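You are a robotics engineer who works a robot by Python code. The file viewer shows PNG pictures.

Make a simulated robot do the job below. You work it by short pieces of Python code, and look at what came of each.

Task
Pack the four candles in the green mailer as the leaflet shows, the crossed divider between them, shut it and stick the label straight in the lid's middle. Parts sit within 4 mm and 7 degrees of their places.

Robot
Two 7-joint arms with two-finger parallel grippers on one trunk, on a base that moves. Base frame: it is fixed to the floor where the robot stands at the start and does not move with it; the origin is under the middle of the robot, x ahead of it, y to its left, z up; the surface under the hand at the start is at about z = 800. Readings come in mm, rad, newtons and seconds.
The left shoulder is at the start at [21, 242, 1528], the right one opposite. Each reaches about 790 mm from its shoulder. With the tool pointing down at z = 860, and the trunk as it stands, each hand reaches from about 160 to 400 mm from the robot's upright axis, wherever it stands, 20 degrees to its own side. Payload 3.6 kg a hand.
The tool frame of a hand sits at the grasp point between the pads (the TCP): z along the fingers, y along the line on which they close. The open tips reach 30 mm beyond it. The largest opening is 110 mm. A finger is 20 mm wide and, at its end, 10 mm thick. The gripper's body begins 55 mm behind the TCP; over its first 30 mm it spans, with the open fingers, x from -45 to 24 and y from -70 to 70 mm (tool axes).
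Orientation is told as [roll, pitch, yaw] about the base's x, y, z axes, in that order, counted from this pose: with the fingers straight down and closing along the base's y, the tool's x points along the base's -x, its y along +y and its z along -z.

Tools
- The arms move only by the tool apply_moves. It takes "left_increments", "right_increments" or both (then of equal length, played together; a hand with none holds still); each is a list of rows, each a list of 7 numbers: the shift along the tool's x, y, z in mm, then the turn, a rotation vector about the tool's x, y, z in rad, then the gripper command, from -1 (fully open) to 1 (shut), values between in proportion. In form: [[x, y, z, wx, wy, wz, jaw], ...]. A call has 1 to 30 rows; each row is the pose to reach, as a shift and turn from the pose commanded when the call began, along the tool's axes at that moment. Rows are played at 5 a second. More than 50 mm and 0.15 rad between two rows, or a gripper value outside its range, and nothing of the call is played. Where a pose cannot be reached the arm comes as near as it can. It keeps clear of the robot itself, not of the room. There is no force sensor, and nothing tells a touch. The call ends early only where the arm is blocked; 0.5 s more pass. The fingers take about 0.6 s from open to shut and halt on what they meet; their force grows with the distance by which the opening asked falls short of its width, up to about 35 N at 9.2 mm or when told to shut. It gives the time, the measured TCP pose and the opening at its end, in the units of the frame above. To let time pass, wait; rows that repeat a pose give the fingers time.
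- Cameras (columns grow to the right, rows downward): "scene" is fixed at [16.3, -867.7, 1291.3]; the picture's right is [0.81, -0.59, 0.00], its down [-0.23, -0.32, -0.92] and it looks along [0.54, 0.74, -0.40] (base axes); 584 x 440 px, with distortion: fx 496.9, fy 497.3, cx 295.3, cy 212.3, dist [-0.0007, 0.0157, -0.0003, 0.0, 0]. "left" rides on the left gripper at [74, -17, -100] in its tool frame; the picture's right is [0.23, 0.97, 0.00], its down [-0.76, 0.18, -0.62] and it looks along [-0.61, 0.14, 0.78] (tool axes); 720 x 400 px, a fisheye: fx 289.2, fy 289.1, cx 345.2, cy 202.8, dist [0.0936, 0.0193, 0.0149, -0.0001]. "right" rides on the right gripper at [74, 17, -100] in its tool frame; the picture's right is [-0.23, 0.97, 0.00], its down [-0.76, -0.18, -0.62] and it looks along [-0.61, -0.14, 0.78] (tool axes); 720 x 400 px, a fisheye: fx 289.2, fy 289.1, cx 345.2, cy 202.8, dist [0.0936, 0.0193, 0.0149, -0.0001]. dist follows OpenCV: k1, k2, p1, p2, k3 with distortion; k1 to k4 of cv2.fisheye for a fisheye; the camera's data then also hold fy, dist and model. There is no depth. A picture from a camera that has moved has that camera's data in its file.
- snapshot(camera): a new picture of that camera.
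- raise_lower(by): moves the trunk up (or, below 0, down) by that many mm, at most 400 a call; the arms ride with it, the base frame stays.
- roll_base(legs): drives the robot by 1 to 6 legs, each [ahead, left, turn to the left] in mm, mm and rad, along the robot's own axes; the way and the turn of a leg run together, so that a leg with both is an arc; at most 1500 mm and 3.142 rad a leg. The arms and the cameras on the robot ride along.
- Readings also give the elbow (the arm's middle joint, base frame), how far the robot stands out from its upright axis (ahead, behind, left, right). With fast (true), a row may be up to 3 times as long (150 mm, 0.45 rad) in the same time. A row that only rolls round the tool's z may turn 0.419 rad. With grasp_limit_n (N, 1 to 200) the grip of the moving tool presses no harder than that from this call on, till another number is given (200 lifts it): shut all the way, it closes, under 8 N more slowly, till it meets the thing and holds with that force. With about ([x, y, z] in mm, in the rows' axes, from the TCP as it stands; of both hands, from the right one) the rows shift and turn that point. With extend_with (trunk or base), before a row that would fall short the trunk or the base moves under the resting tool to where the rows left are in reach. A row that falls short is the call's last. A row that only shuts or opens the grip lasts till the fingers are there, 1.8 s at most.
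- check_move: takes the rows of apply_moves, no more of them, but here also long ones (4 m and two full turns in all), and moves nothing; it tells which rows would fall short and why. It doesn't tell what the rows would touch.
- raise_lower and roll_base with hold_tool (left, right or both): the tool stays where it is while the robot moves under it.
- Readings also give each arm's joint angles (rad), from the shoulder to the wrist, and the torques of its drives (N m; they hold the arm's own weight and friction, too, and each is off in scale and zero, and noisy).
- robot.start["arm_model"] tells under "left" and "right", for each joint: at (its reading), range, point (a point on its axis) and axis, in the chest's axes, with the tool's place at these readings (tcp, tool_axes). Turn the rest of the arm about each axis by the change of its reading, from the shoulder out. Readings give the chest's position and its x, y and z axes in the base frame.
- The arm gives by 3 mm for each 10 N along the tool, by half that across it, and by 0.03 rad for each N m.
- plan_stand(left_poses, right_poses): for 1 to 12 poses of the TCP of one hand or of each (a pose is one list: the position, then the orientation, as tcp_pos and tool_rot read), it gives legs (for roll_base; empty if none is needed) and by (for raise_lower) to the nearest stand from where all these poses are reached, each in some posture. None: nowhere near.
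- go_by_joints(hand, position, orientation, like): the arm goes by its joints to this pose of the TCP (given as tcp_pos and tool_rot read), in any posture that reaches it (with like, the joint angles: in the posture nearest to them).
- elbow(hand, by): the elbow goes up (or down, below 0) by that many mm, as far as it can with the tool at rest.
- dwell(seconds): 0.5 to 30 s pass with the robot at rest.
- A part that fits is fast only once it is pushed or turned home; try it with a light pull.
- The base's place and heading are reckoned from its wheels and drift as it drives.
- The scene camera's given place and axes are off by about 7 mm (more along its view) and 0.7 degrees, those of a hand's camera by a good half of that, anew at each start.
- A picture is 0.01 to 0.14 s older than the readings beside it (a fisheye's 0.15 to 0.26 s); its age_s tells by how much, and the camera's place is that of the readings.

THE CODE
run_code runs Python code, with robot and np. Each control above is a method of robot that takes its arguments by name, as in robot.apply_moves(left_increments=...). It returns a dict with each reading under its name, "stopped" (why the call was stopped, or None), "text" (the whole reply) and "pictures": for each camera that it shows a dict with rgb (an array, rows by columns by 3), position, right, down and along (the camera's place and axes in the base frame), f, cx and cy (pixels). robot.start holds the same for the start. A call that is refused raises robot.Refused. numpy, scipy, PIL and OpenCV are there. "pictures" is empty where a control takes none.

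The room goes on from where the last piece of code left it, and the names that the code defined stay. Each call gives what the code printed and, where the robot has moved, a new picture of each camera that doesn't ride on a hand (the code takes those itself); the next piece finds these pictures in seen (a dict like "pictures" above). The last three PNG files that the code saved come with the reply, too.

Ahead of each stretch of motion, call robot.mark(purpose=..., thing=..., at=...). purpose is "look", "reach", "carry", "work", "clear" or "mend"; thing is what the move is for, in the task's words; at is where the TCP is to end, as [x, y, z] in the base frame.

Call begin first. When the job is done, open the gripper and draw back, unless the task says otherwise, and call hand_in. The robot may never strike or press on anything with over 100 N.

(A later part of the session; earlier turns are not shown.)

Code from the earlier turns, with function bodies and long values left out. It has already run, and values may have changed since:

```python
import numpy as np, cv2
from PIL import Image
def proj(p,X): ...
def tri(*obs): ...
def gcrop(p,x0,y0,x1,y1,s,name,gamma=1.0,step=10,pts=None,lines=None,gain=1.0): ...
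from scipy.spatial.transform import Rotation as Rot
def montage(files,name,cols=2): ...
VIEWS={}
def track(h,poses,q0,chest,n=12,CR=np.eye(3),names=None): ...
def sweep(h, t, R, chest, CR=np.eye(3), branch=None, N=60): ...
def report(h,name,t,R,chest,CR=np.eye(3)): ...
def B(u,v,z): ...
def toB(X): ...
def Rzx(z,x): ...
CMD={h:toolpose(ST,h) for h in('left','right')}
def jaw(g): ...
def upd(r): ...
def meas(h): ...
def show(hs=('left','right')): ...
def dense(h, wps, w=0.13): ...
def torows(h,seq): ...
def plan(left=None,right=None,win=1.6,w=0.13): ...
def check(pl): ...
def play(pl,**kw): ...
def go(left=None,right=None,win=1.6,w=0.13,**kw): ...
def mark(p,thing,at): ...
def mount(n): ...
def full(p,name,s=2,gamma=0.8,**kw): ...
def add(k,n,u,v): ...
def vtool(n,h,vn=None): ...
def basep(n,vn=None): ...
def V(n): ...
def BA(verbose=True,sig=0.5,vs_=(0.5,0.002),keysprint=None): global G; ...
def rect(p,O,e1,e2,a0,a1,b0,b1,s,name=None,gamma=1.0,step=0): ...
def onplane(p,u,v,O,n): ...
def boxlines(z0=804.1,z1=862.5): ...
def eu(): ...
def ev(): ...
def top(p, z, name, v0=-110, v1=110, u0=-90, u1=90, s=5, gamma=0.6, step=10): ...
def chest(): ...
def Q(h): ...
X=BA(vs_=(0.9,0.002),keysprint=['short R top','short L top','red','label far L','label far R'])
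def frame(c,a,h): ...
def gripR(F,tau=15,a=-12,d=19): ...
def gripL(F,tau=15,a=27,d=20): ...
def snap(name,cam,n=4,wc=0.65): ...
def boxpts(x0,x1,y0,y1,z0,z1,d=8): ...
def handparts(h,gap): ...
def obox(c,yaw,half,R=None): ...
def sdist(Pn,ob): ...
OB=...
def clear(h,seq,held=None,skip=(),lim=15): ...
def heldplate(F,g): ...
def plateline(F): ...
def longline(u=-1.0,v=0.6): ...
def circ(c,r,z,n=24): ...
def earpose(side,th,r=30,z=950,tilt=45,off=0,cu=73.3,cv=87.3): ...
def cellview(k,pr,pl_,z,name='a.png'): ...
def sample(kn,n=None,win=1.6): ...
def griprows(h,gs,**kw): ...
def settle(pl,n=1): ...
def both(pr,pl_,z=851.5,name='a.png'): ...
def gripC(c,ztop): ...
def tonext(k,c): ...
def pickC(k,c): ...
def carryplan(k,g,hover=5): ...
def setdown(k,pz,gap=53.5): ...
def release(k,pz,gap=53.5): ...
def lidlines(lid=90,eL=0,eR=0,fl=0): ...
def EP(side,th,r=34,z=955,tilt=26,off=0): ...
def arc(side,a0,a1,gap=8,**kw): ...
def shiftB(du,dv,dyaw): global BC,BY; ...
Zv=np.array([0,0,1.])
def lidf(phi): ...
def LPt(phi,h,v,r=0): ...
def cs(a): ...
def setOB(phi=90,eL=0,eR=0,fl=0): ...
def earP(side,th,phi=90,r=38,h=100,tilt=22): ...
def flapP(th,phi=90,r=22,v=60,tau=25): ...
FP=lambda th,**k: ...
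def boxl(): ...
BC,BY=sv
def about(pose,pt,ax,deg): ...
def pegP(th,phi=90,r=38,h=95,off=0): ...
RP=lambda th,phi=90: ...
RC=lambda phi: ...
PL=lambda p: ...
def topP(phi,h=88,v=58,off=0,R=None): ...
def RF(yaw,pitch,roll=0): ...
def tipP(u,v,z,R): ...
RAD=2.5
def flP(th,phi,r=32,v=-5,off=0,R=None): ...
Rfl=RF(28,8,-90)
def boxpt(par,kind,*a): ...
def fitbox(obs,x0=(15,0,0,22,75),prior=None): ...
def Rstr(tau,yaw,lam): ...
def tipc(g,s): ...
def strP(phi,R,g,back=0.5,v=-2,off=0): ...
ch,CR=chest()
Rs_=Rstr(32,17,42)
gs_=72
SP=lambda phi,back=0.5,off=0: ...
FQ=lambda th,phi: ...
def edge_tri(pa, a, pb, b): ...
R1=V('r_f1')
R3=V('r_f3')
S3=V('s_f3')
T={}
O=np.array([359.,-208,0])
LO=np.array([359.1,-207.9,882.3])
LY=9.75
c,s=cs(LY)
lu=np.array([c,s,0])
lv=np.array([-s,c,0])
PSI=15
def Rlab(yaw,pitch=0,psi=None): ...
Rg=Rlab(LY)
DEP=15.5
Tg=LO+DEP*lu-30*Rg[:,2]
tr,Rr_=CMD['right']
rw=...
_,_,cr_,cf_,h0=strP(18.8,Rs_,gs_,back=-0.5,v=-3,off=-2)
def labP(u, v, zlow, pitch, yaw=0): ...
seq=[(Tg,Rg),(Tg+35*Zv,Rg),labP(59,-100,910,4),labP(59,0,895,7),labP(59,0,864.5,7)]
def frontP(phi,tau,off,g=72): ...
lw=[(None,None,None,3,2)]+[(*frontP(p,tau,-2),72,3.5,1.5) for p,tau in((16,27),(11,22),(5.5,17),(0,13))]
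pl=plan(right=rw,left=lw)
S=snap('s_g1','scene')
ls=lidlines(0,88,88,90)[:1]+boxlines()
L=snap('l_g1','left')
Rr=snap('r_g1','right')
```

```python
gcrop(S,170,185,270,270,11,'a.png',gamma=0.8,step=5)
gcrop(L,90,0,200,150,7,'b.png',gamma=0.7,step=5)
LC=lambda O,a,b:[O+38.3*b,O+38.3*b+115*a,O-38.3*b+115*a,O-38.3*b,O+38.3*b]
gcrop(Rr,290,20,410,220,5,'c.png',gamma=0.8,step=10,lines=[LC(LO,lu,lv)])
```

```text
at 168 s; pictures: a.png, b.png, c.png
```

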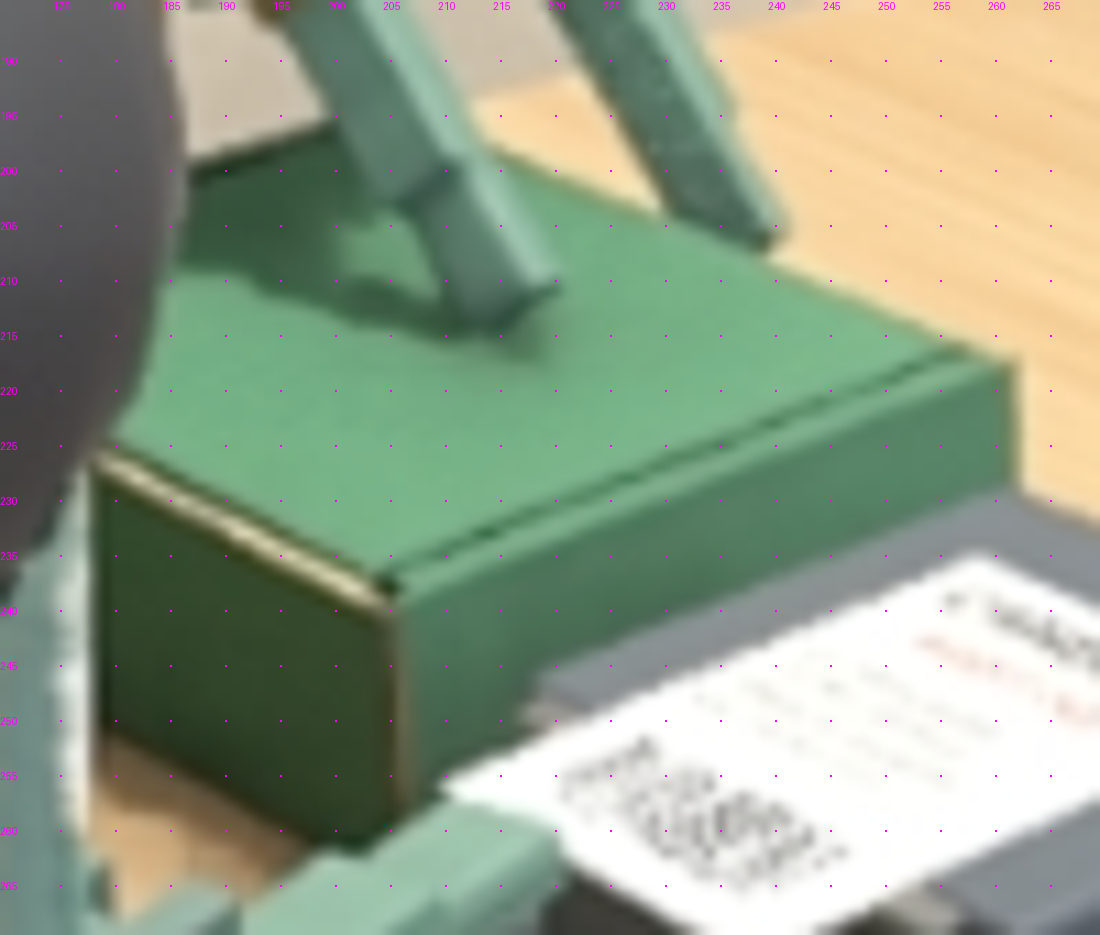

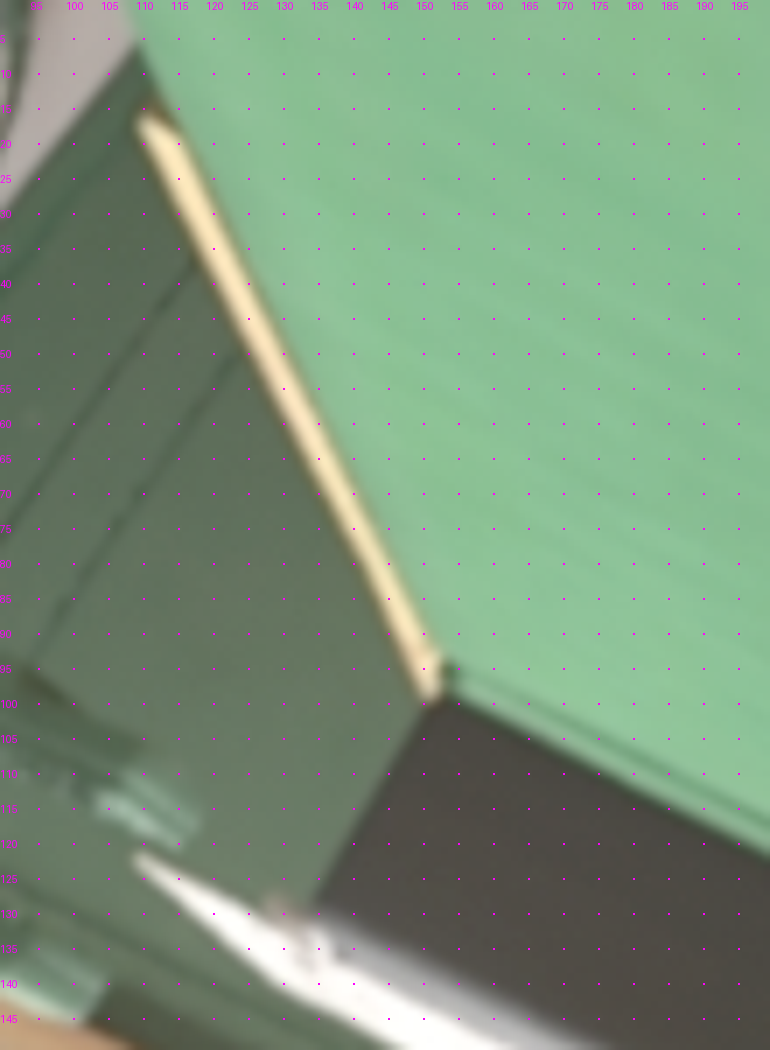

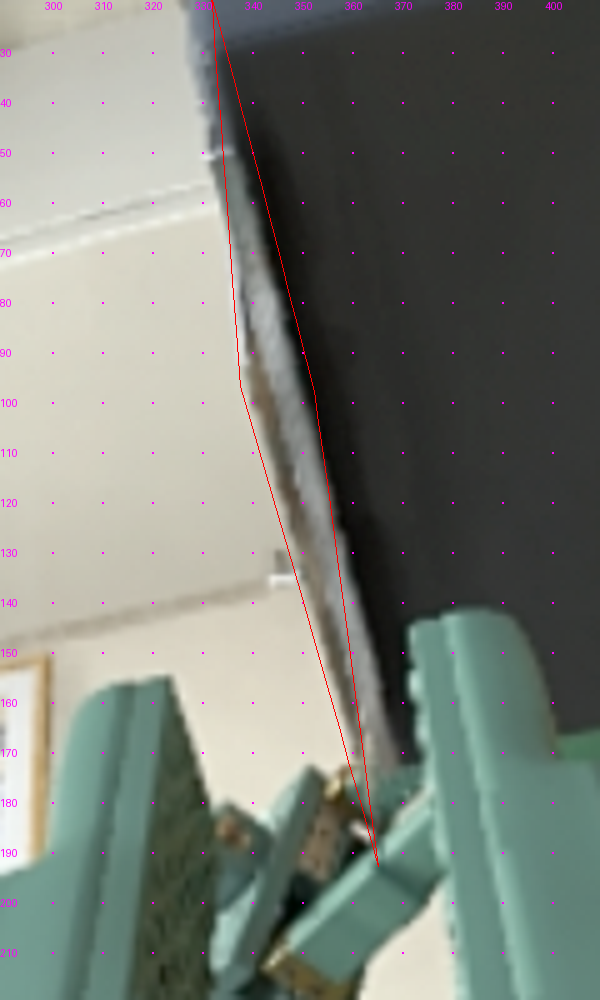

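```python
Rw=Rstr(0,17,22); Pw=tipP(32,48,925,Rw)
Tg=LO+DEP*lu-30*Rg[:,2]-1.1*Zv
tl,Rl_=CMD['left']
lw=[(tl+22*Zv+2*eu(),None,72,10,1.5),(*Pw,0,20,1)]
rw=[(Tg-8*Rg[:,2],Rg,22,12,1),(Tg,Rg,14,5,1)]
pl=plan(left=lw,right=rw); check(pl)
setOB(0,88,88,90); clear('left',pl['left'][2:],lim=20,skip=('candles','short','long','earL0','earL1','earL2')); clear('right',pl['right'],lim=15)
for (t,R,g),(t2,R2,g2) in zip(pl['right'],pl['left']): print(toB(t+30*R[:,2]),round(g),toB(t2),round(g2))
```

```text
8 rows: every row is in reach
left 6 rows; near: {('f1', 'back'): (5.7, 0), ('f1', 'lid'): (6.8, 0), ('f2', 'lid'): (17.5, 0)}
right 8 rows; near: {('f1', 'label'): (7.7, 7), ('f2', 'label'): (5.5, 5), ('f1', 'bar'): (8.3, 7), ('f2', 'bar'): (9.4, 7)}
[-150.18 -237.11  882.22] 22 [ 47.99   3.13 884.09] 72
[-145.05 -235.76  882.02] 22 [ 48.73   3.13 892.24] 72
[-137.28 -233.7   881.7 ] 22 [ 48.62   5.35 902.26] 72
[-129.73 -231.71  881.41] 22 [ 45.2   15.09 913.77] 57
[-123.98 -230.19  881.24] 22 [ 40.    28.87 926.1 ] 39
[-120.19 -229.18  881.2 ] 14 [ 34.79  42.66 938.43] 21
[-118.05 -228.62  881.2 ] 14 [ 30.35  54.41 948.94] 6
[-117.26 -228.41  881.2 ] 14 [ 28.71  58.75 952.82] 0
at 168 s; pictures: scene
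```

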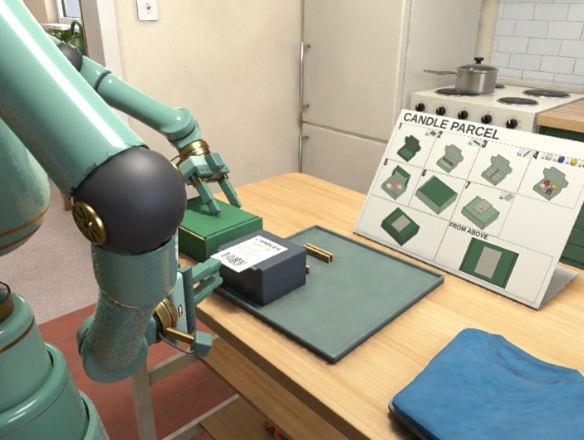

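```python
DEP=17.5; Tg=LO+DEP*lu-30*Rg[:,2]-1.1*Zv
rw=[(Tg-8*Rg[:,2],Rg,22,12,1),(Tg,Rg,14,5,1)]
pl=plan(left=lw,right=rw)
mark('reach','label',Tg)
r=play(settle(pl)); show()
S=snap('s_g2','scene'); 
ls=lidlines(0,88,88,90)[:1]+boxlines()
gcrop(S,135,150,320,300,6,'a.png',gamma=0.7,lines=ls)
L=snap('l_g2','left'); Rr=snap('r_g2','right')
full(L,'b.png',s=2,gamma=0.7,lines=ls)
gcrop(Rr,280,20,420,240,5,'c.png',gamma=0.8,step=10,lines=[LC(LO,lu,lv)])
```

```text
left tcp [468.9 103.1 954.6] B [ 29.13  58.99 954.6 ] rpy [  0.   -22.23 -63.03] gap 0.0 | err [0.36 0.31 1.78] [-0.21 -0.1   0.02]
   q [ 1.39  0.59 -1.89  1.66  1.53 -0.89  0.29] elbow [304.2, 393.9, 1253.3] tq [12.8  -0.05  7.37  1.01  0.02  0.36 -0.05]
right tcp [ 349.3 -218.1  881.1] B [-144.18 -236.71  881.1 ] rpy [-90.07  -0.34 114.65] gap 14.0 | err [ 0.2 -0.6 -0.1] [ 0.34  0.08 -0.1 ]
   q [ 0.67  0.81 -2.05  1.56 -1.04 -1.57  1.44] elbow [164.2, -449.5, 1128.3] tq [ 7.8   5.23  2.48  3.22 -0.6  -0.93 -0.08]
t 170.2 chest [18.2, -0.2, 1326.3] stopped None
at 170 s; pictures: scene, a.png, b.png, c.png
```

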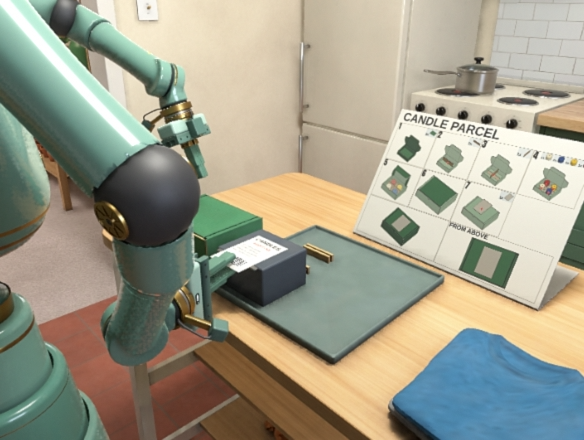

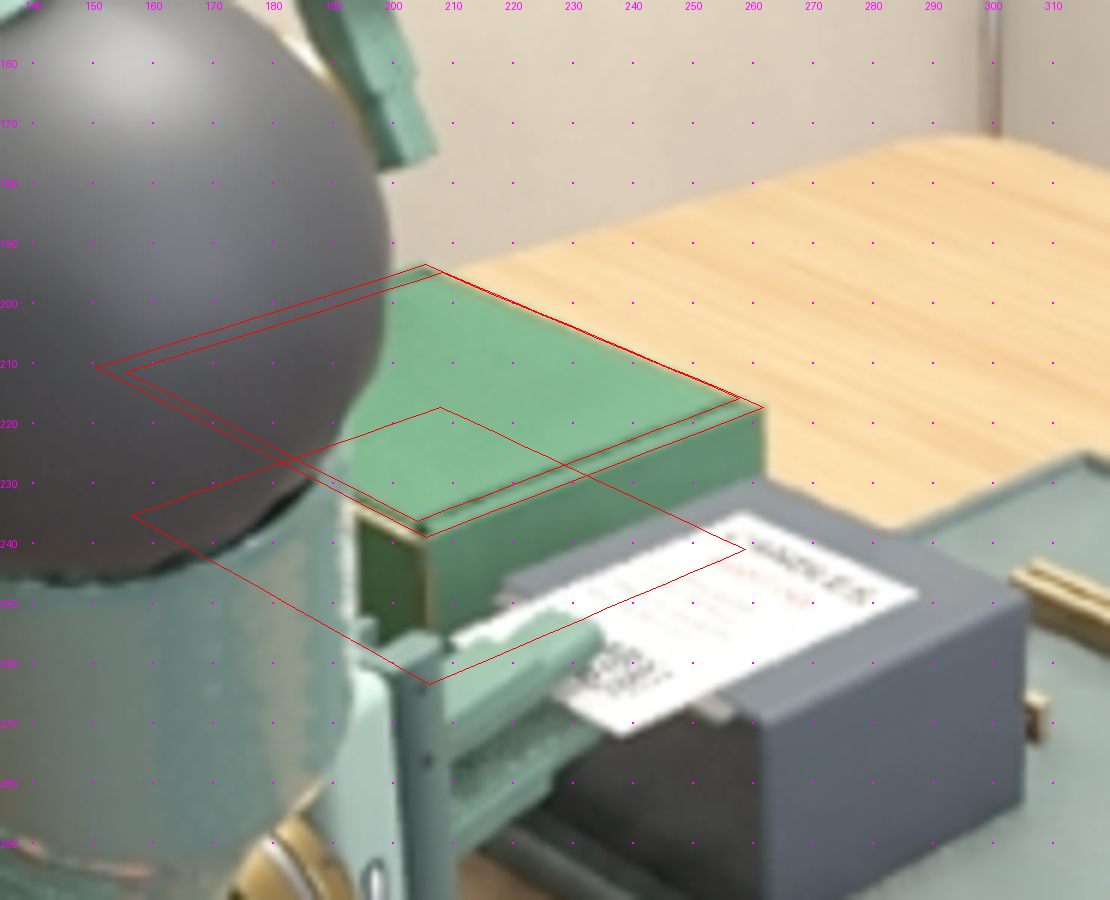

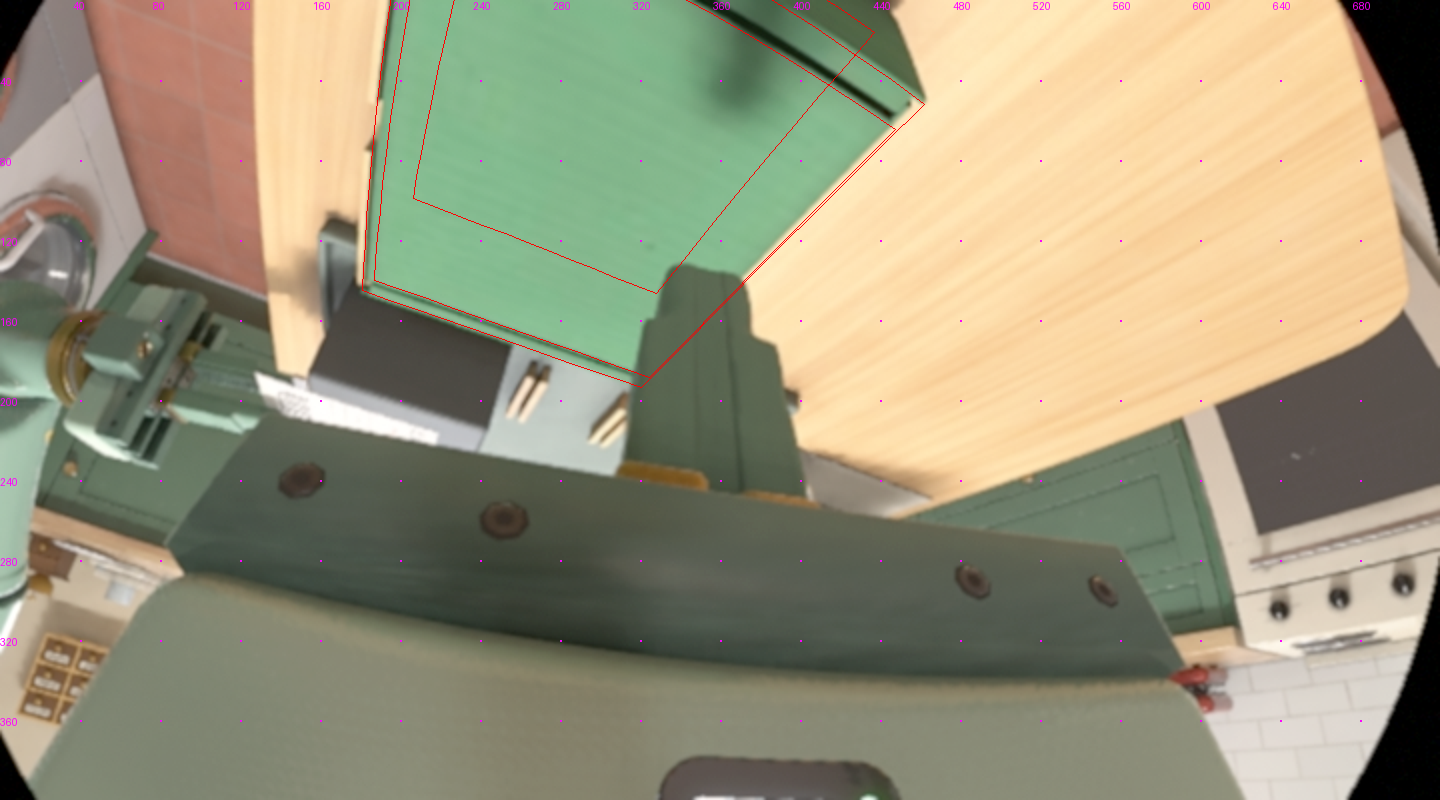

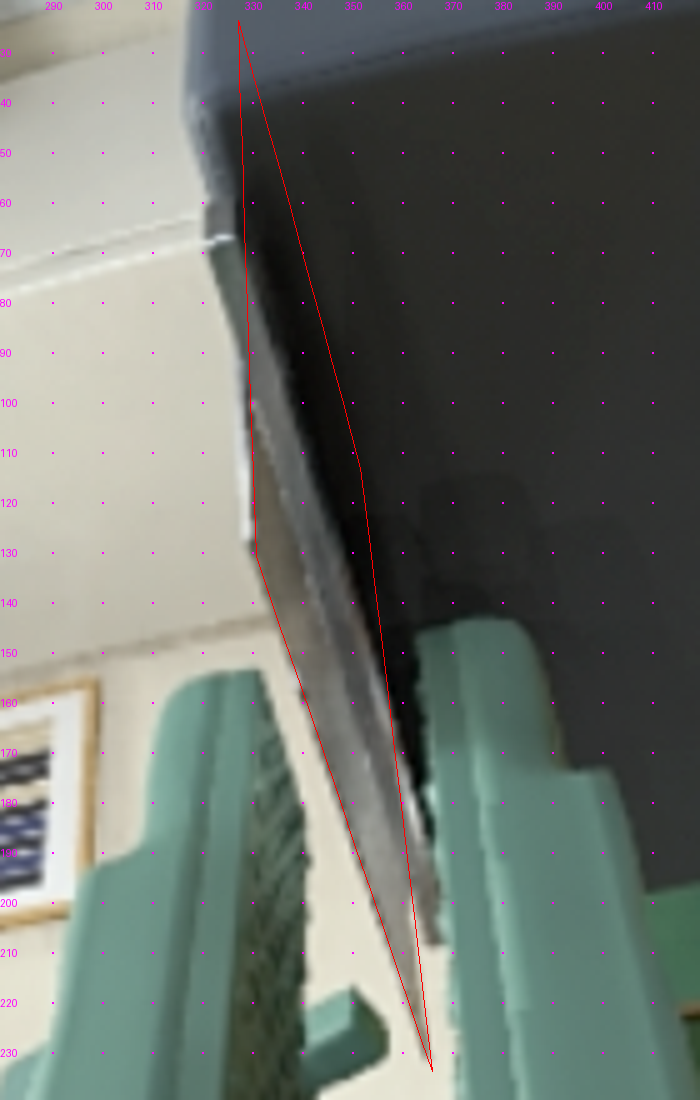

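```python
Tg=Tg+1.1*Zv
mark('reach','label',Tg)
r=play({'right':[(Tg,Rg,7),(Tg,Rg,0),(Tg,Rg,0)]}); show(['right'])
Sg=snap('s_g3','scene'); Rr=snap('r_g3','right')
GR=(Rg.T@(LO-Tg),Rg.T@lu,Rg.T@lv)   # label in the tool frame
farE=LO+115*lu
mark('work','label',Tg+12*Zv)
rw=[(*about((Tg,Rg),farE,lv,a),0,4,1) for a in(2,4,6)]
r=play(settle(plan(right=rw))); show(['right'])
def labnow():
    t,R=CMD['right']; return LC(t+R@GR[0],R@GR[1],R@GR[2])
S=snap('s_g4','scene'); L=snap('l_g4','left'); Rr=snap('r_g4','right')
gcrop(Sg,195,220,315,310,7,'t/a.bmp',gamma=1.2,lines=[LC(LO,lu,lv)]); gcrop(S,195,220,315,310,7,'t/b.bmp',gamma=1.2,lines=[labnow()]); montage(['t/a.bmp','t/b.bmp'],'a.png')
gcrop(V('r_g3'),280,10,420,240,4,'t/a.bmp',gamma=0.8); gcrop(Rr,280,10,420,240,4,'t/b.bmp',gamma=0.8,lines=[labnow()]); montage(['t/a.bmp','t/b.bmp'],'b.png')
gcrop(L,60,130,260,240,7,'c.png',gamma=0.9)
```

```text
right tcp [ 348.3 -218.3  882.6] B [-145.19 -236.74  882.6 ] rpy [-90.36  -0.17 114.53] gap 0.1 | err [-0.8 -0.8  0.3] [ 0.3  -0.25 -0.22]
   q [ 0.67  0.81 -2.05  1.56 -1.04 -1.57  1.44] elbow [164.2, -449.2, 1126.5] tq [ 5.83  4.06  2.25  2.88 -0.12 -0.53 -0.03]
t 170.9 chest [18.0, 0.1, 1326.3] stopped None
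right tcp [ 349.  -218.   895.2] B [-144.45 -236.56  895.2 ] rpy [-84.34  -1.55 114.48] gap 0.2 | err [-0.79 -0.62 -0.32] [ 0.05 -0.13 -0.2 ]
   q [ 0.75  0.88 -2.09  1.71 -1.   -1.45  1.33] elbow [170.6, -466.7, 1150.8] tq [ 6.63  4.53  3.09  3.18 -0.52 -0.97 -0.05]
t 172.2 chest [18.2, -0.1, 1326.3] stopped None
at 172 s; pictures: scene, a.png, b.png, c.png
```

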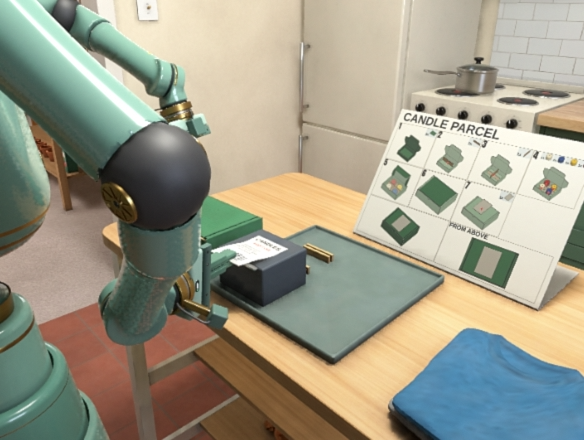

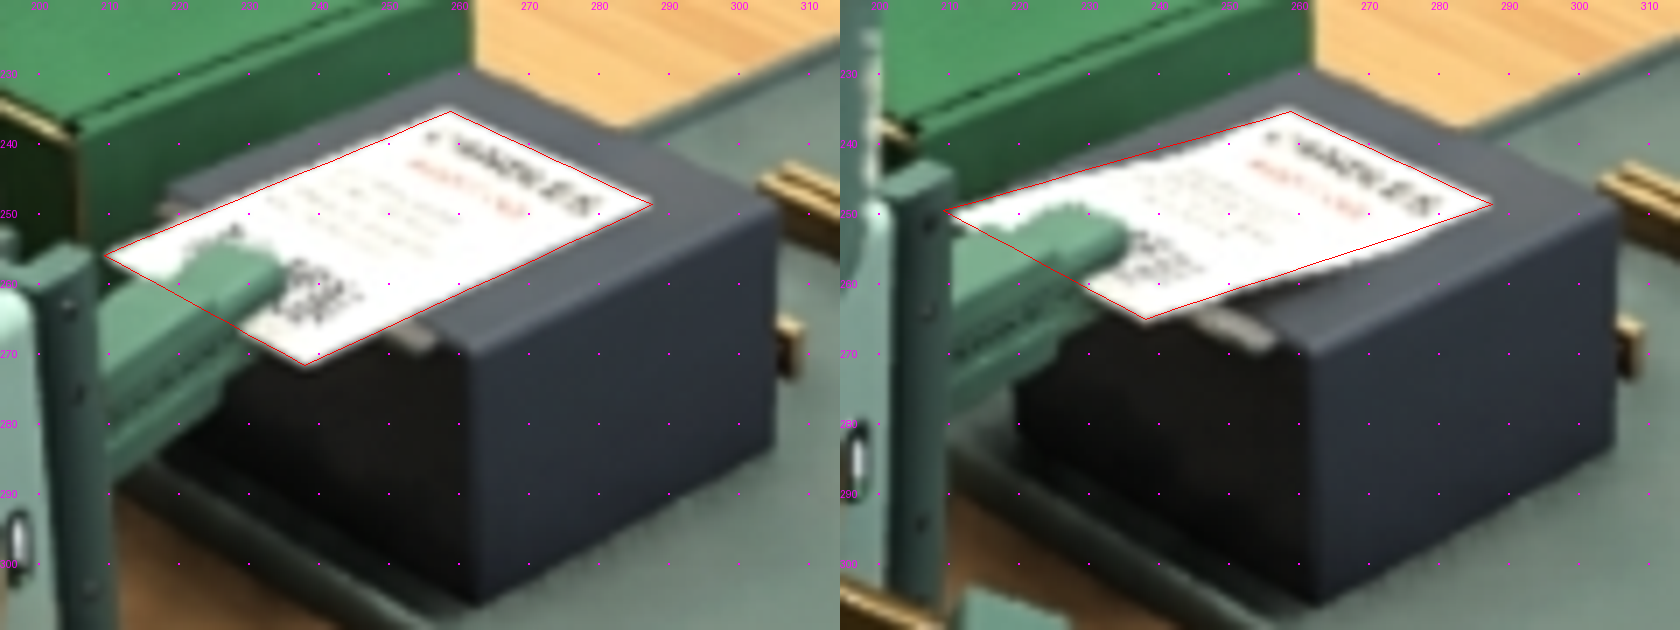

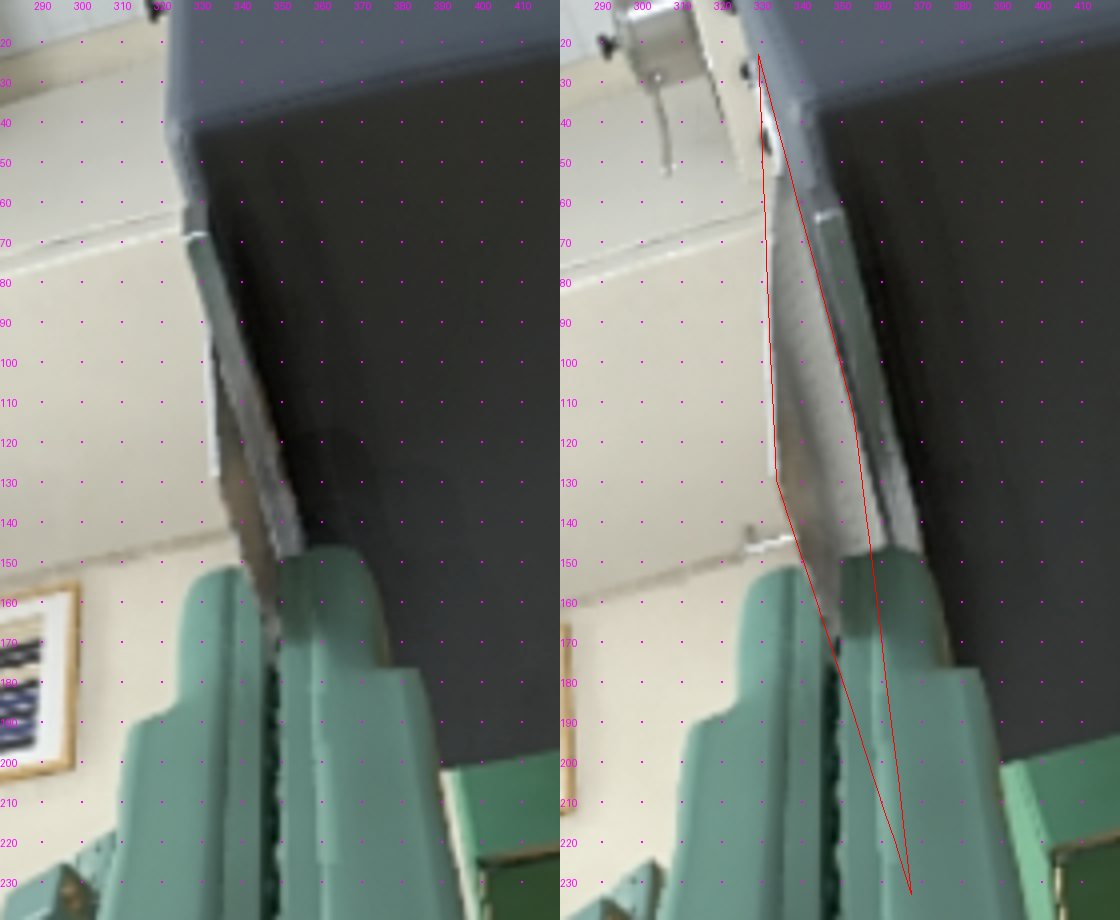

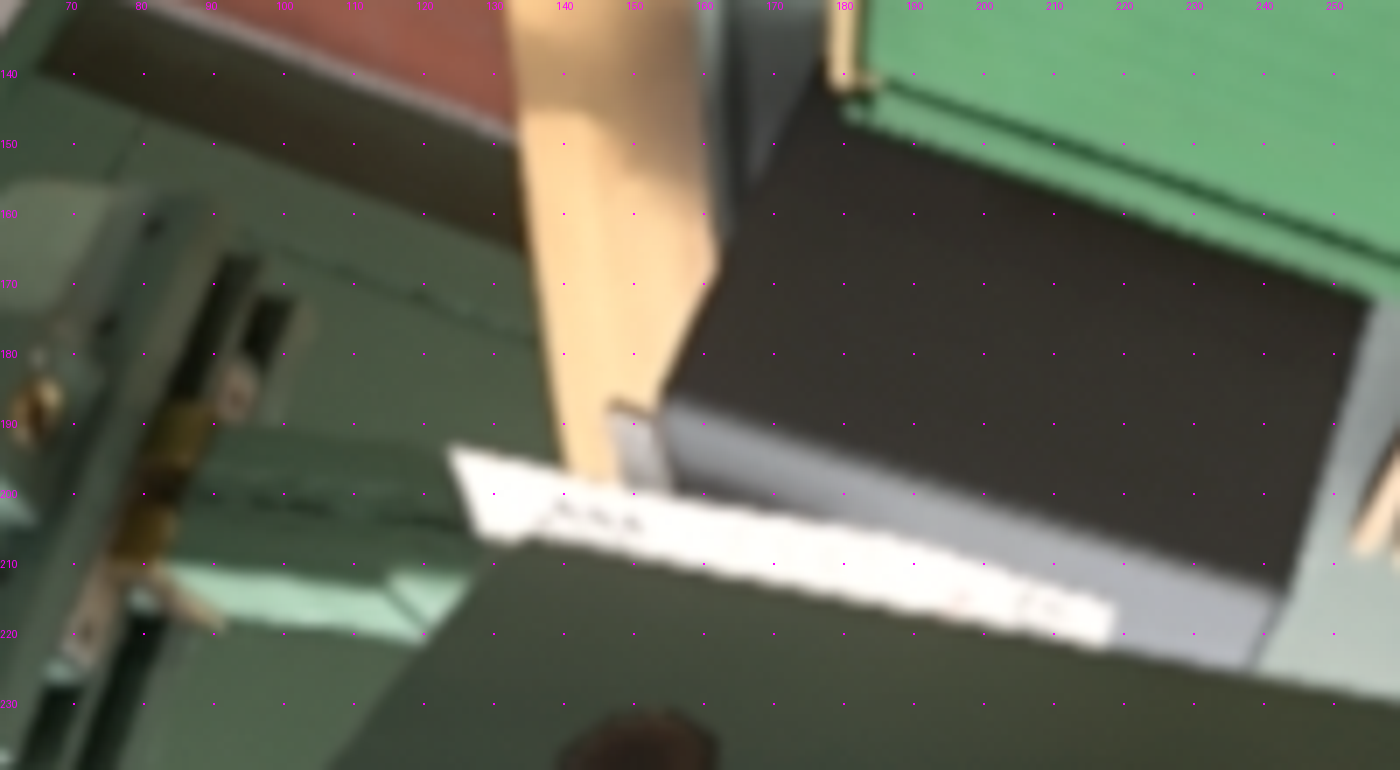

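```python
p10=about((Tg,Rg),farE,lv,11); R5=Rlab(LY,5)
rw=[(p10[0],about((Tg,Rg),farE,lv,8)[1],0,5,1),(Tg+50*Zv+5*lu,R5,0,9,1)]
mark('work','label',rw[-1][0])
r=play(settle(plan(right=rw))); show(['right'])
S=snap('s_g5','scene'); L=snap('l_g5','left'); Rr=snap('r_g5','right')
gcrop(S,185,190,315,300,9,'a.png',gamma=1.2,lines=[labnow()])
gcrop(Rr,280,0,460,240,4,'b.png',gamma=0.8,lines=[labnow()])
```

```text
right tcp [ 353.3 -216.6  933.1] B [-139.98 -235.93  933.1 ] rpy [-85.03  -1.32 114.53] gap 0.2 | err [-0.73  0.05  0.8 ] [-0.04  0.14 -0.16]
   q [ 0.81  0.96 -2.08  1.86 -0.99 -1.41  1.23] elbow [165.2, -478.1, 1171.8] tq [ 7.88  5.23  3.05  4.   -0.74 -0.87 -0.07]
t 174.0 chest [18.1, -0.1, 1326.3] stopped None
at 174 s; pictures: scene, a.png, b.png
```

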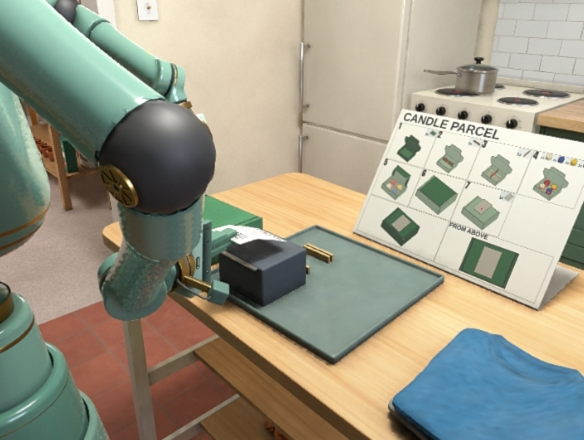

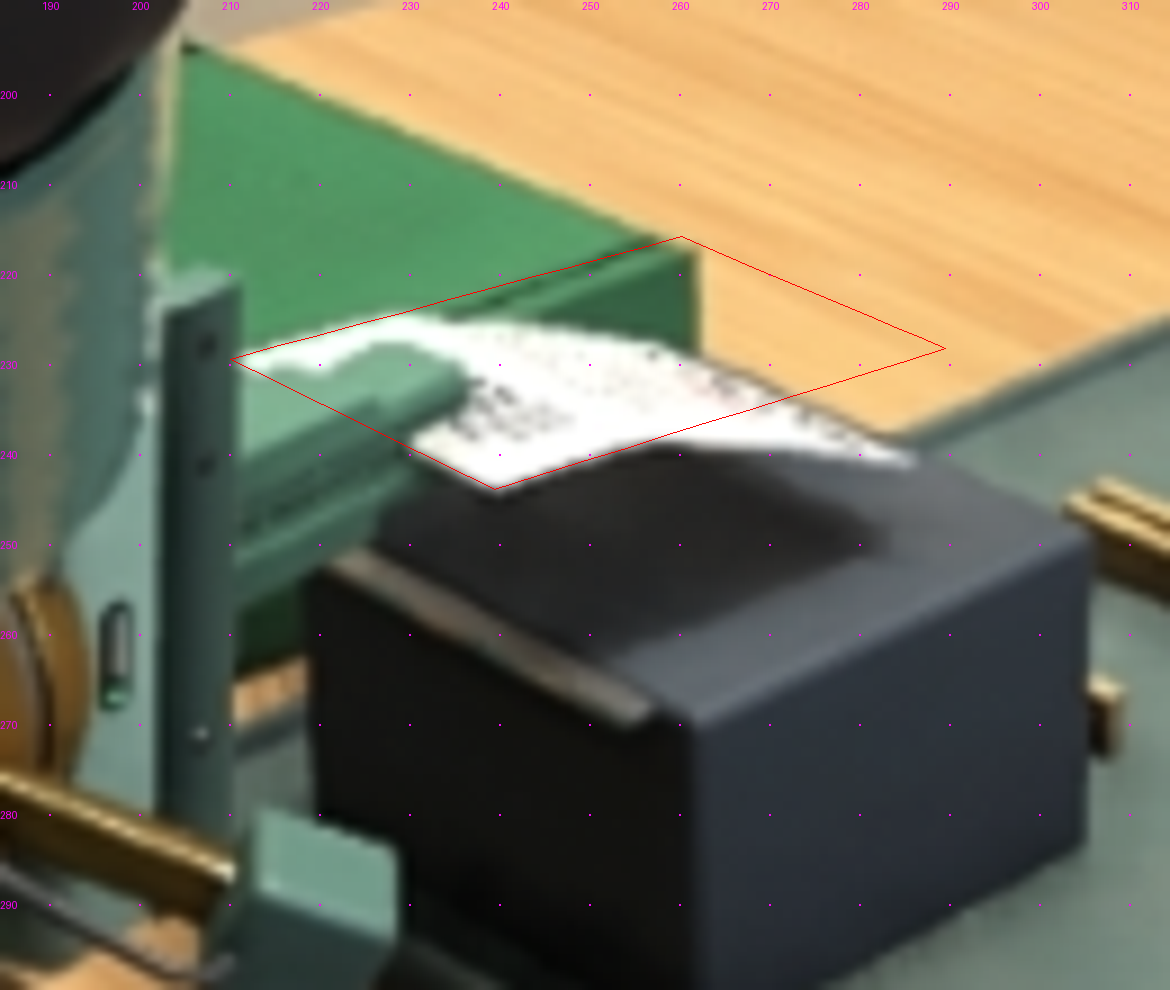

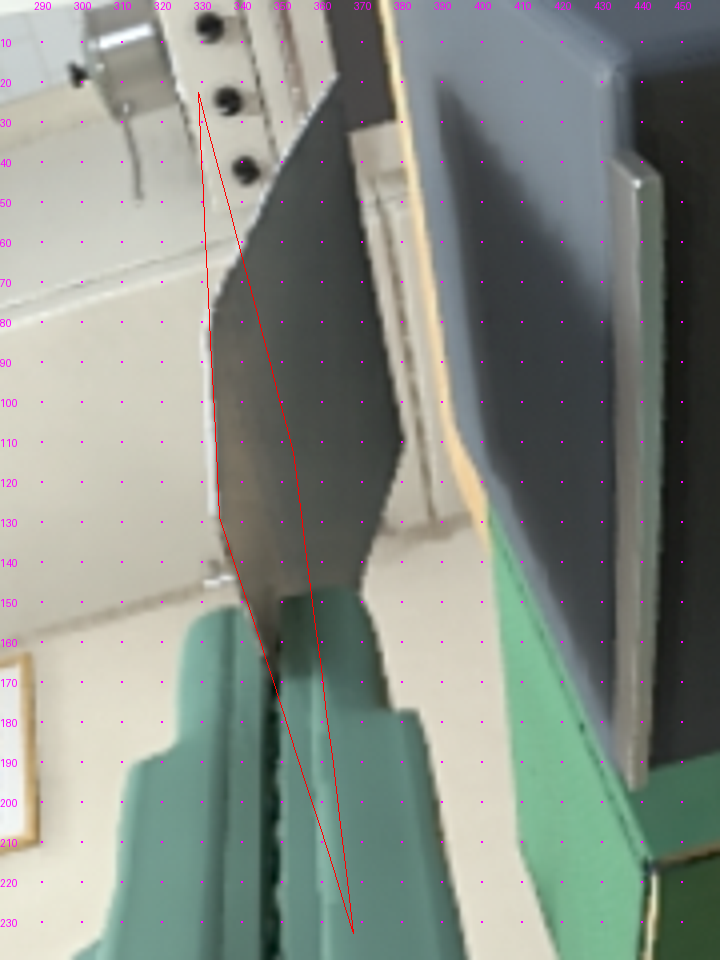

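```python
top(L,864,'t/a.bmp',v0=-110,v1=110,u0=-85,u1=85,s=5,gamma=0.8); Image.open('t/a.bmp').save('a.png')
top(V('s_g1'),864,'b.png',v0=-110,v1=110,u0=-85,u1=85,s=5,gamma=0.8)
A={'fR':tri((S,287,241),(Rr,364.3,17.3)),'fL':tri((S,257.5,227.5),(Rr,380.8,110)),'k1R':tri((S,257.5,238.5),(Rr,331.5,79)),'nR':tri((S,239.5,244),(Rr,333,129))}
t,R=CMD['right']; O_=t+R@GR[0]
for k,(p,e) in A.items(): print(k,p,e,np.round([(p-O_)@lu,(p-O_)@lv,(p-O_)[2]],1))
```

```text
fR [ 477.3 -226.   898.4] [0.2, 0.2] [108.5 -37.9 -32.9]
fL [ 464.  -150.6  899.1] [0.4, 0.4] [108.1  38.7 -32.2]
k1R [ 408.2 -238.2  927.9] [0.6, 0.6] [ 38.3 -38.2  -3.4]
nR [ 370.  -245.7  931.7] [0.2, 0.2] [ -0.6 -39.1   0.4]
at 174 s; pictures: a.png, b.png
```

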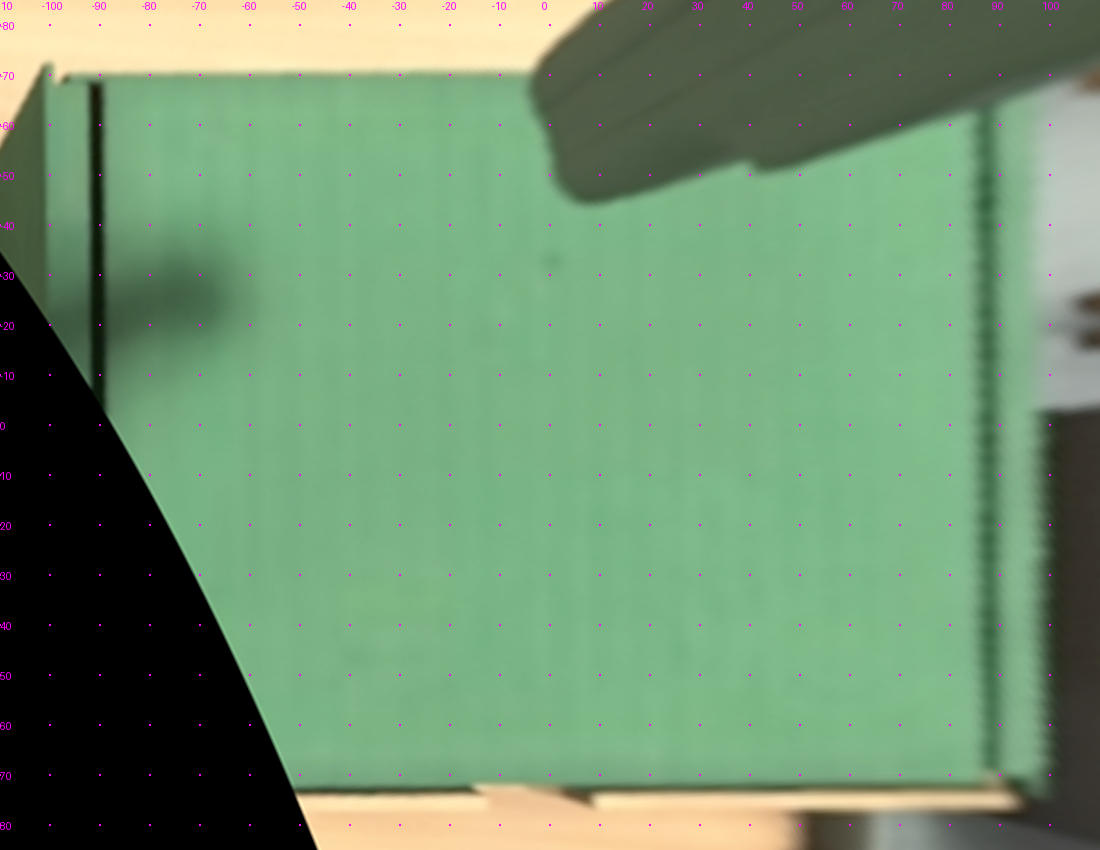

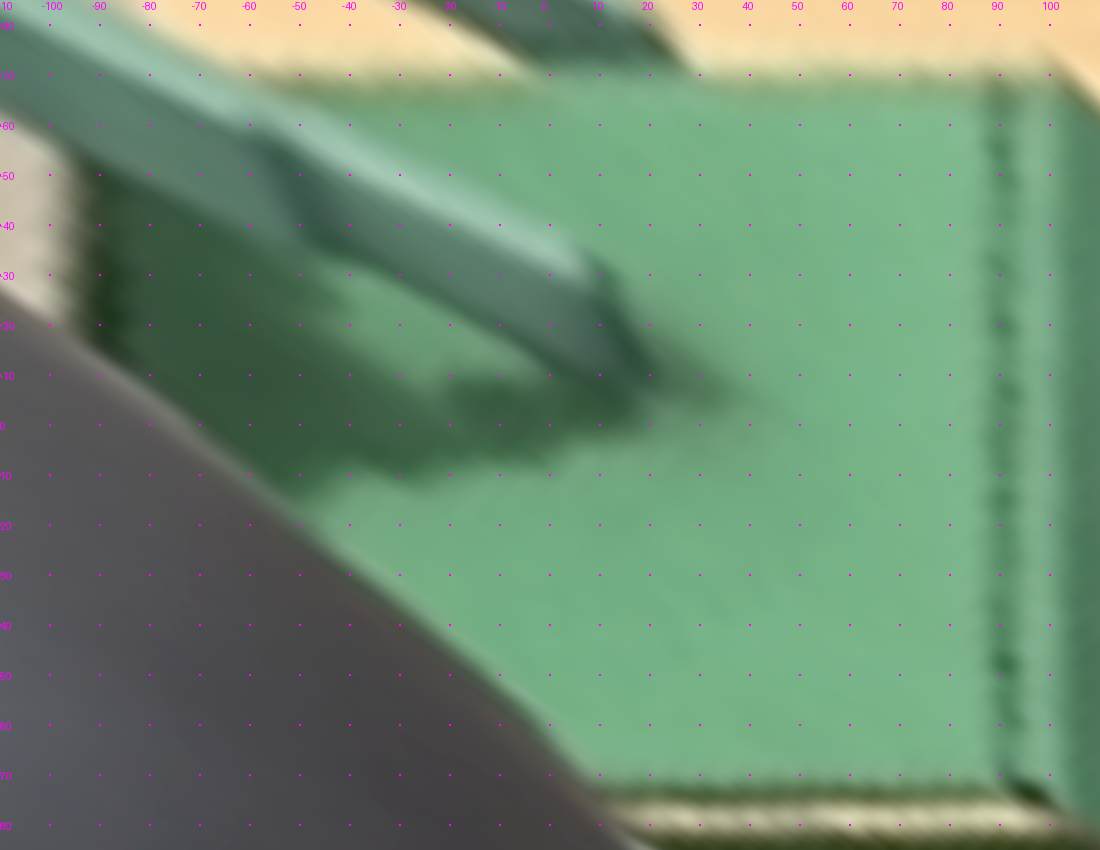

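```python
from scipy.ndimage import map_coordinates
def edgepos(p,P0,P1,nrm,w=6,n=25,sign=None):
    # mean offset (mm along nrm) of the strongest colour step near the 3D line P0-P1
    s=np.arange(-w,w+0.01,0.1); prof=np.zeros((len(s),3))
    for a in np.linspace(0,1,n):
        uv=proj(p,P0+(P1-P0)*a+s[:,None]*nrm)
        prof+=np.stack([map_coordinates(p['rgb'][...,c].astype(float),[uv[:,1],uv[:,0]],order=3,mode='nearest') for c in range(3)],1) if False else np.stack([map_coordinates(p['rgb'][...,c].astype(float),[uv[:,1],uv[:,0]],order=1,mode='nearest') for c in range(3)],1)
    return s,prof/n
import matplotlib
```

```text
Traceback (most recent call last):
  File "code103", line 9, in <module>
    import matplotlib
ModuleNotFoundError: No module named 'matplotlib'
at 174 s; pictures: none, as the robot has not moved
```

```python
def stepat(p,P0,P1,nrm,w=6,ch=0,sg=1):
    s,pr=edgepos(p,P0,P1,nrm,w); g=np.gradient(np.convolve(pr[:,ch],np.ones(7)/7,'same'))*sg; g[:6]=0; g[-6:]=0
    i=np.argmax(g); j=slice(max(i-6,0),i+7); ww=np.clip(g[j],0,None)**2
    return round(float((s[j]*ww).sum()/ww.sum()),1)
def dipat(p,P0,P1,nrm,w=6):
    s,pr=edgepos(p,P0,P1,nrm,w); g=np.convolve(pr[:,1],np.ones(7)/7,'same'); g[:6]=255; g[-6:]=255
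    return round(float(s[np.argmin(g)]),1)
Sg1=V('s_g1'); Sg2=V('s_g2')
for z in(864,863,862):
    print('z',z)
    print(' L back',[70+stepat(L,B(70,a,z),B(70,b,z),eu()) for a,b in((80,50),(40,10))],'front gap',[-73+dipat(L,B(-73,a,z),B(-73,b,z),eu()) for a,b in((45,20),(-50,-80))],
      'left gap',[90+dipat(L,B(a,90,z),B(b,90,z),ev()) for a,b in((65,45),(20,8))],'right gap',[-89+dipat(L,B(a,-89,z),B(b,-89,z),ev()) for a,b in((55,25),(-30,-60))])
    print(' S back',[70+stepat(Sg2,B(70,a,z),B(70,b,z),eu()) for a,b in((70,30),(-30,-75))],'front gap',[-73+dipat(Sg1,B(-73,a,z),B(-73,b,z),eu()) for a,b in((-20,-45),(-50,-80))],
      'left gap',[90+dipat(Sg2,B(a,90,z),B(b,90,z),ev(),9) for a,b in((68,55),)],'right gap',[-89+dipat(Sg1,B(a,-89,z),B(b,-89,z),ev()) for a,b in((55,25),(-30,-60))])
    print(' R right gap',[-89+dipat(Rr,B(a,-89,z),B(b,-89,z),ev(),8) for a,b in((10,-20),(-30,-60))])
```

```text
z 864
 L back [70.6, 70.8] front gap [-73.0, -78.4] left gap [90.8, 90.5] right gap [-87.2, -88.0]
 S back [70.7, 70.8] front gap [-74.0, -73.7] left gap [88.5] right gap [-90.5, -91.0]
 R right gap [-96.4, -88.4]
z 863
 L back [71.1, 71.3] front gap [-73.3, -78.4] left gap [90.4, 90.1] right gap [-88.8, -89.5]
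 S back [72.1, 72.3] front gap [-72.8, -72.5] left gap [91.1] right gap [-88.9, -89.3]
 R right gap [-96.4, -96.4]
z 862
 L back [71.7, 72.0] front gap [-73.7, -73.0] left gap [90.0, 89.7] right gap [-90.3, -91.0]
 S back [73.5, 73.8] front gap [-71.7, -71.3] left gap [93.6] right gap [-87.1, -87.6]
 R right gap [-96.4, -96.4]
at 174 s; pictures: none, as the robot has not moved
```

```python
from scipy.optimize import minimize
SEG=114.8/3; KS=4.9*180/np.pi   # spring in m*g*mm per rad
ZL=863.2; UC,VC,YC=-0.2,0.6,0.35
def chain(pitch,znear):
    p=np.radians(pitch)
    def pts(a):
        an=np.array([p,p+a[0],p+a[0]+a[1]]); return np.r_[0,np.cumsum(SEG*np.cos(an))],znear-np.r_[0,np.cumsum(SEG*np.sin(an))]
    def E(a):
        x,z=pts(a); return 0.5*KS*(a@a)+(z[1]+z[2])/2+(z[2]+z[3])/2
    r=minimize(E,[0.1,0.0],constraints=[{'type':'ineq','fun':lambda a:pts(a)[1][2:]}],method='SLSQP'); return pts(r.x)
print(chain(5,100))
def layP(pitch,znear,du=0,dv=0,dy=0):
    x,z=chain(pitch,znear); yaw=BY+YC+dy; c,s=cs(yaw); a=np.array([c,s,0])
    On=B(UC+du,VC+dv,ZL+znear)+a*(57.4-x[3]); R=Rlab(yaw,pitch)
    return On-R@GR[0],R
for p,zn in((3,42),(3,29),(5,26),(8,21),(11.5,16.5),(12,16.2)):
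    x,z=chain(p,zn); t,R=layP(p,zn); W=np.array([[10,10,30],[-10,10,30],[10,15,0],[-10,15,0]])@R.T+t
    print(p,zn,x.round(1),z.round(1),toB(t),'finger low',(W[:,2]-ZL).round(1),[toB(w)[0].round() for w in W])
hov=layP(3,42)
tr,Rr_=CMD['right']
rw=[(hov[0]-95*ev()-22*eu()+26*Zv,Rlab(BY,4),0,30,1),(hov[0]-12*ev()+5*Zv,hov[1],0,24,1),(*hov,0,8,1)]
pl=plan(right=rw); check(pl)
setOB(-0.3,88,88,90); OB.pop('label',None)
x,z=chain(4,100); held=np.array([GR[0]+GR[1]*xx+GR[2]*vv+Rg.T@Zv*(zz-100+xx*np.sin(np.radians(4))) for xx,zz in zip(x,z) for vv in(-38,0,38)])
clear('right',pl['right'],held=held,lim=25,skip=('candles','short','long','earL0','earL1','earL2','earR0','earR1','earR2'))
```

```text
(array([  0.  ,  38.12,  74.17, 109.33]), array([100.  ,  96.66,  83.81,  68.73]))
3 42 [  0.   38.2  74.7 110.3] [42.  40.  28.3 14.3] [-64.49  -7.56 905.8 ] finger low [31.  31.2 27.5 27.8] [np.float64(-33.0), np.float64(-39.0), np.float64(-63.0), np.float64(-68.0)]
3 29 [  0.   38.2  74.7 110.3] [29.  27.  15.3  1.3] [-64.49  -7.56 892.8 ] finger low [18.  18.2 14.5 14.8] [np.float64(-33.0), np.float64(-39.0), np.float64(-63.0), np.float64(-68.0)]
5 26 [  0.   38.1  74.9 111.2] [26.  22.7 11.9  0. ] [-65.4   -7.56 890.2 ] finger low [14.3 14.7 11.8 12.3] [np.float64(-35.0), np.float64(-40.0), np.float64(-64.0), np.float64(-69.0)]
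8 21 [  0.   37.9  75.2 112.8] [21.  15.7  7.3  0. ] [-66.92  -7.57 885.8 ] finger low [8.3 9.  7.4 8.1] [np.float64(-37.0), np.float64(-42.0), np.float64(-66.0), np.float64(-72.0)]
11.5 16.5 [  0.   37.5  75.3 113.4] [16.5  8.9  2.8  0. ] [-67.44  -7.58 881.99] finger low [2.7 3.7 3.6 4.6] [np.float64(-38.0), np.float64(-44.0), np.float64(-68.0), np.float64(-73.0)]
12 16.2 [  0.   37.4  75.2 113.4] [16.2  8.2  2.3  0. ] [-67.41  -7.58 881.79] finger low [2.2 3.3 3.4 4.5] [np.float64(-39.0), np.float64(-44.0), np.float64(-68.0), np.float64(-73.0)]
12 rows: every row is in reach
right 12 rows; near: {('held', 'disp'): (18.3, 0), ('held', 'lid'): (13.7, 11), ('held', 'back'): (21.7, 11)}
at 174 s; pictures: scene
```

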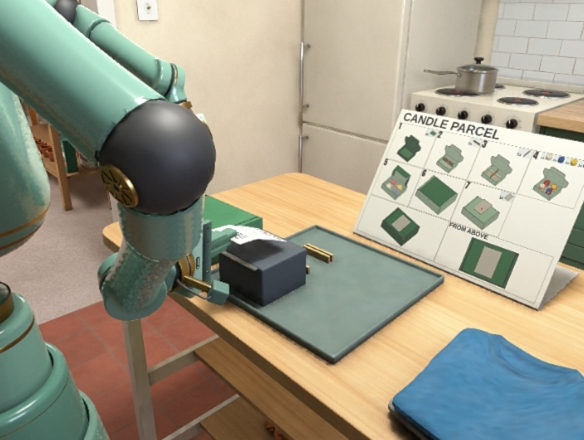

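```python
mark('carry','label',layP(12,16.2)[0])
r=play(settle(pl,2)); show()
def labchain(pitch,zn):
    x,z=chain(pitch,zn); t,R=CMD['right']; On=t+R@GR[0]; b=R@GR[2]; a=np.cross(b,Zv); a/=np.linalg.norm(a)
    C=[On+a*xx+Zv*(zz-zn) for xx,zz in zip(x,z)]
    return [c+38.3*b for c in C]+[c-38.3*b for c in C[::-1]]+[C[0]+38.3*b]
tgt=[B(UC+a,VC+b,ZL) for a,b in((-57.4,38.3),(57.4,38.3),(57.4,-38.3),(-57.4,-38.3),(-57.4,38.3))]
S=snap('s_g6','scene'); L=snap('l_g6','left'); Rr=snap('r_g6','right')
gcrop(S,160,175,275,260,10,'a.png',gamma=1.0,lines=[labchain(3,42),tgt])
gcrop(L,120,0,480,230,4,'b.png',gamma=1.0,lines=[labchain(3,42),tgt])
gcrop(Rr,280,0,460,240,4,'c.png',gamma=0.8,lines=[labchain(3,42),tgt])
```

```text
left tcp [468.9 103.2 954.4] B [ 29.14  59.09 954.4 ] rpy [ -0.11 -22.23 -63.03] gap 0.0 | err [0.36 0.41 1.58] [-0.25 -0.01 -0.02]
   q [ 1.39  0.59 -1.89  1.66  1.53 -0.89  0.29] elbow [304.2, 393.9, 1253.3] tq [13.17  0.54  7.22  1.15 -0.06  0.36 -0.04]
right tcp [387.4  19.8 906.7] B [-65.54  -8.97 906.7 ] rpy [-87.09  -0.86 115.22] gap 0.2 | err [-0.8  -1.58  0.9 ] [ 0.07  0.05 -0.06]
   q [ 0.7   0.28 -1.92  1.48 -0.69 -1.45  0.95] elbow [216.5, -300.5, 1077.0] tq [ 9.78 -1.79  4.11  4.59 -0.81 -0.77 -0.13]
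t 176.8 chest [18.2, 0.1, 1326.3] stopped None
at 177 s; pictures: scene, a.png, b.png, c.png
```

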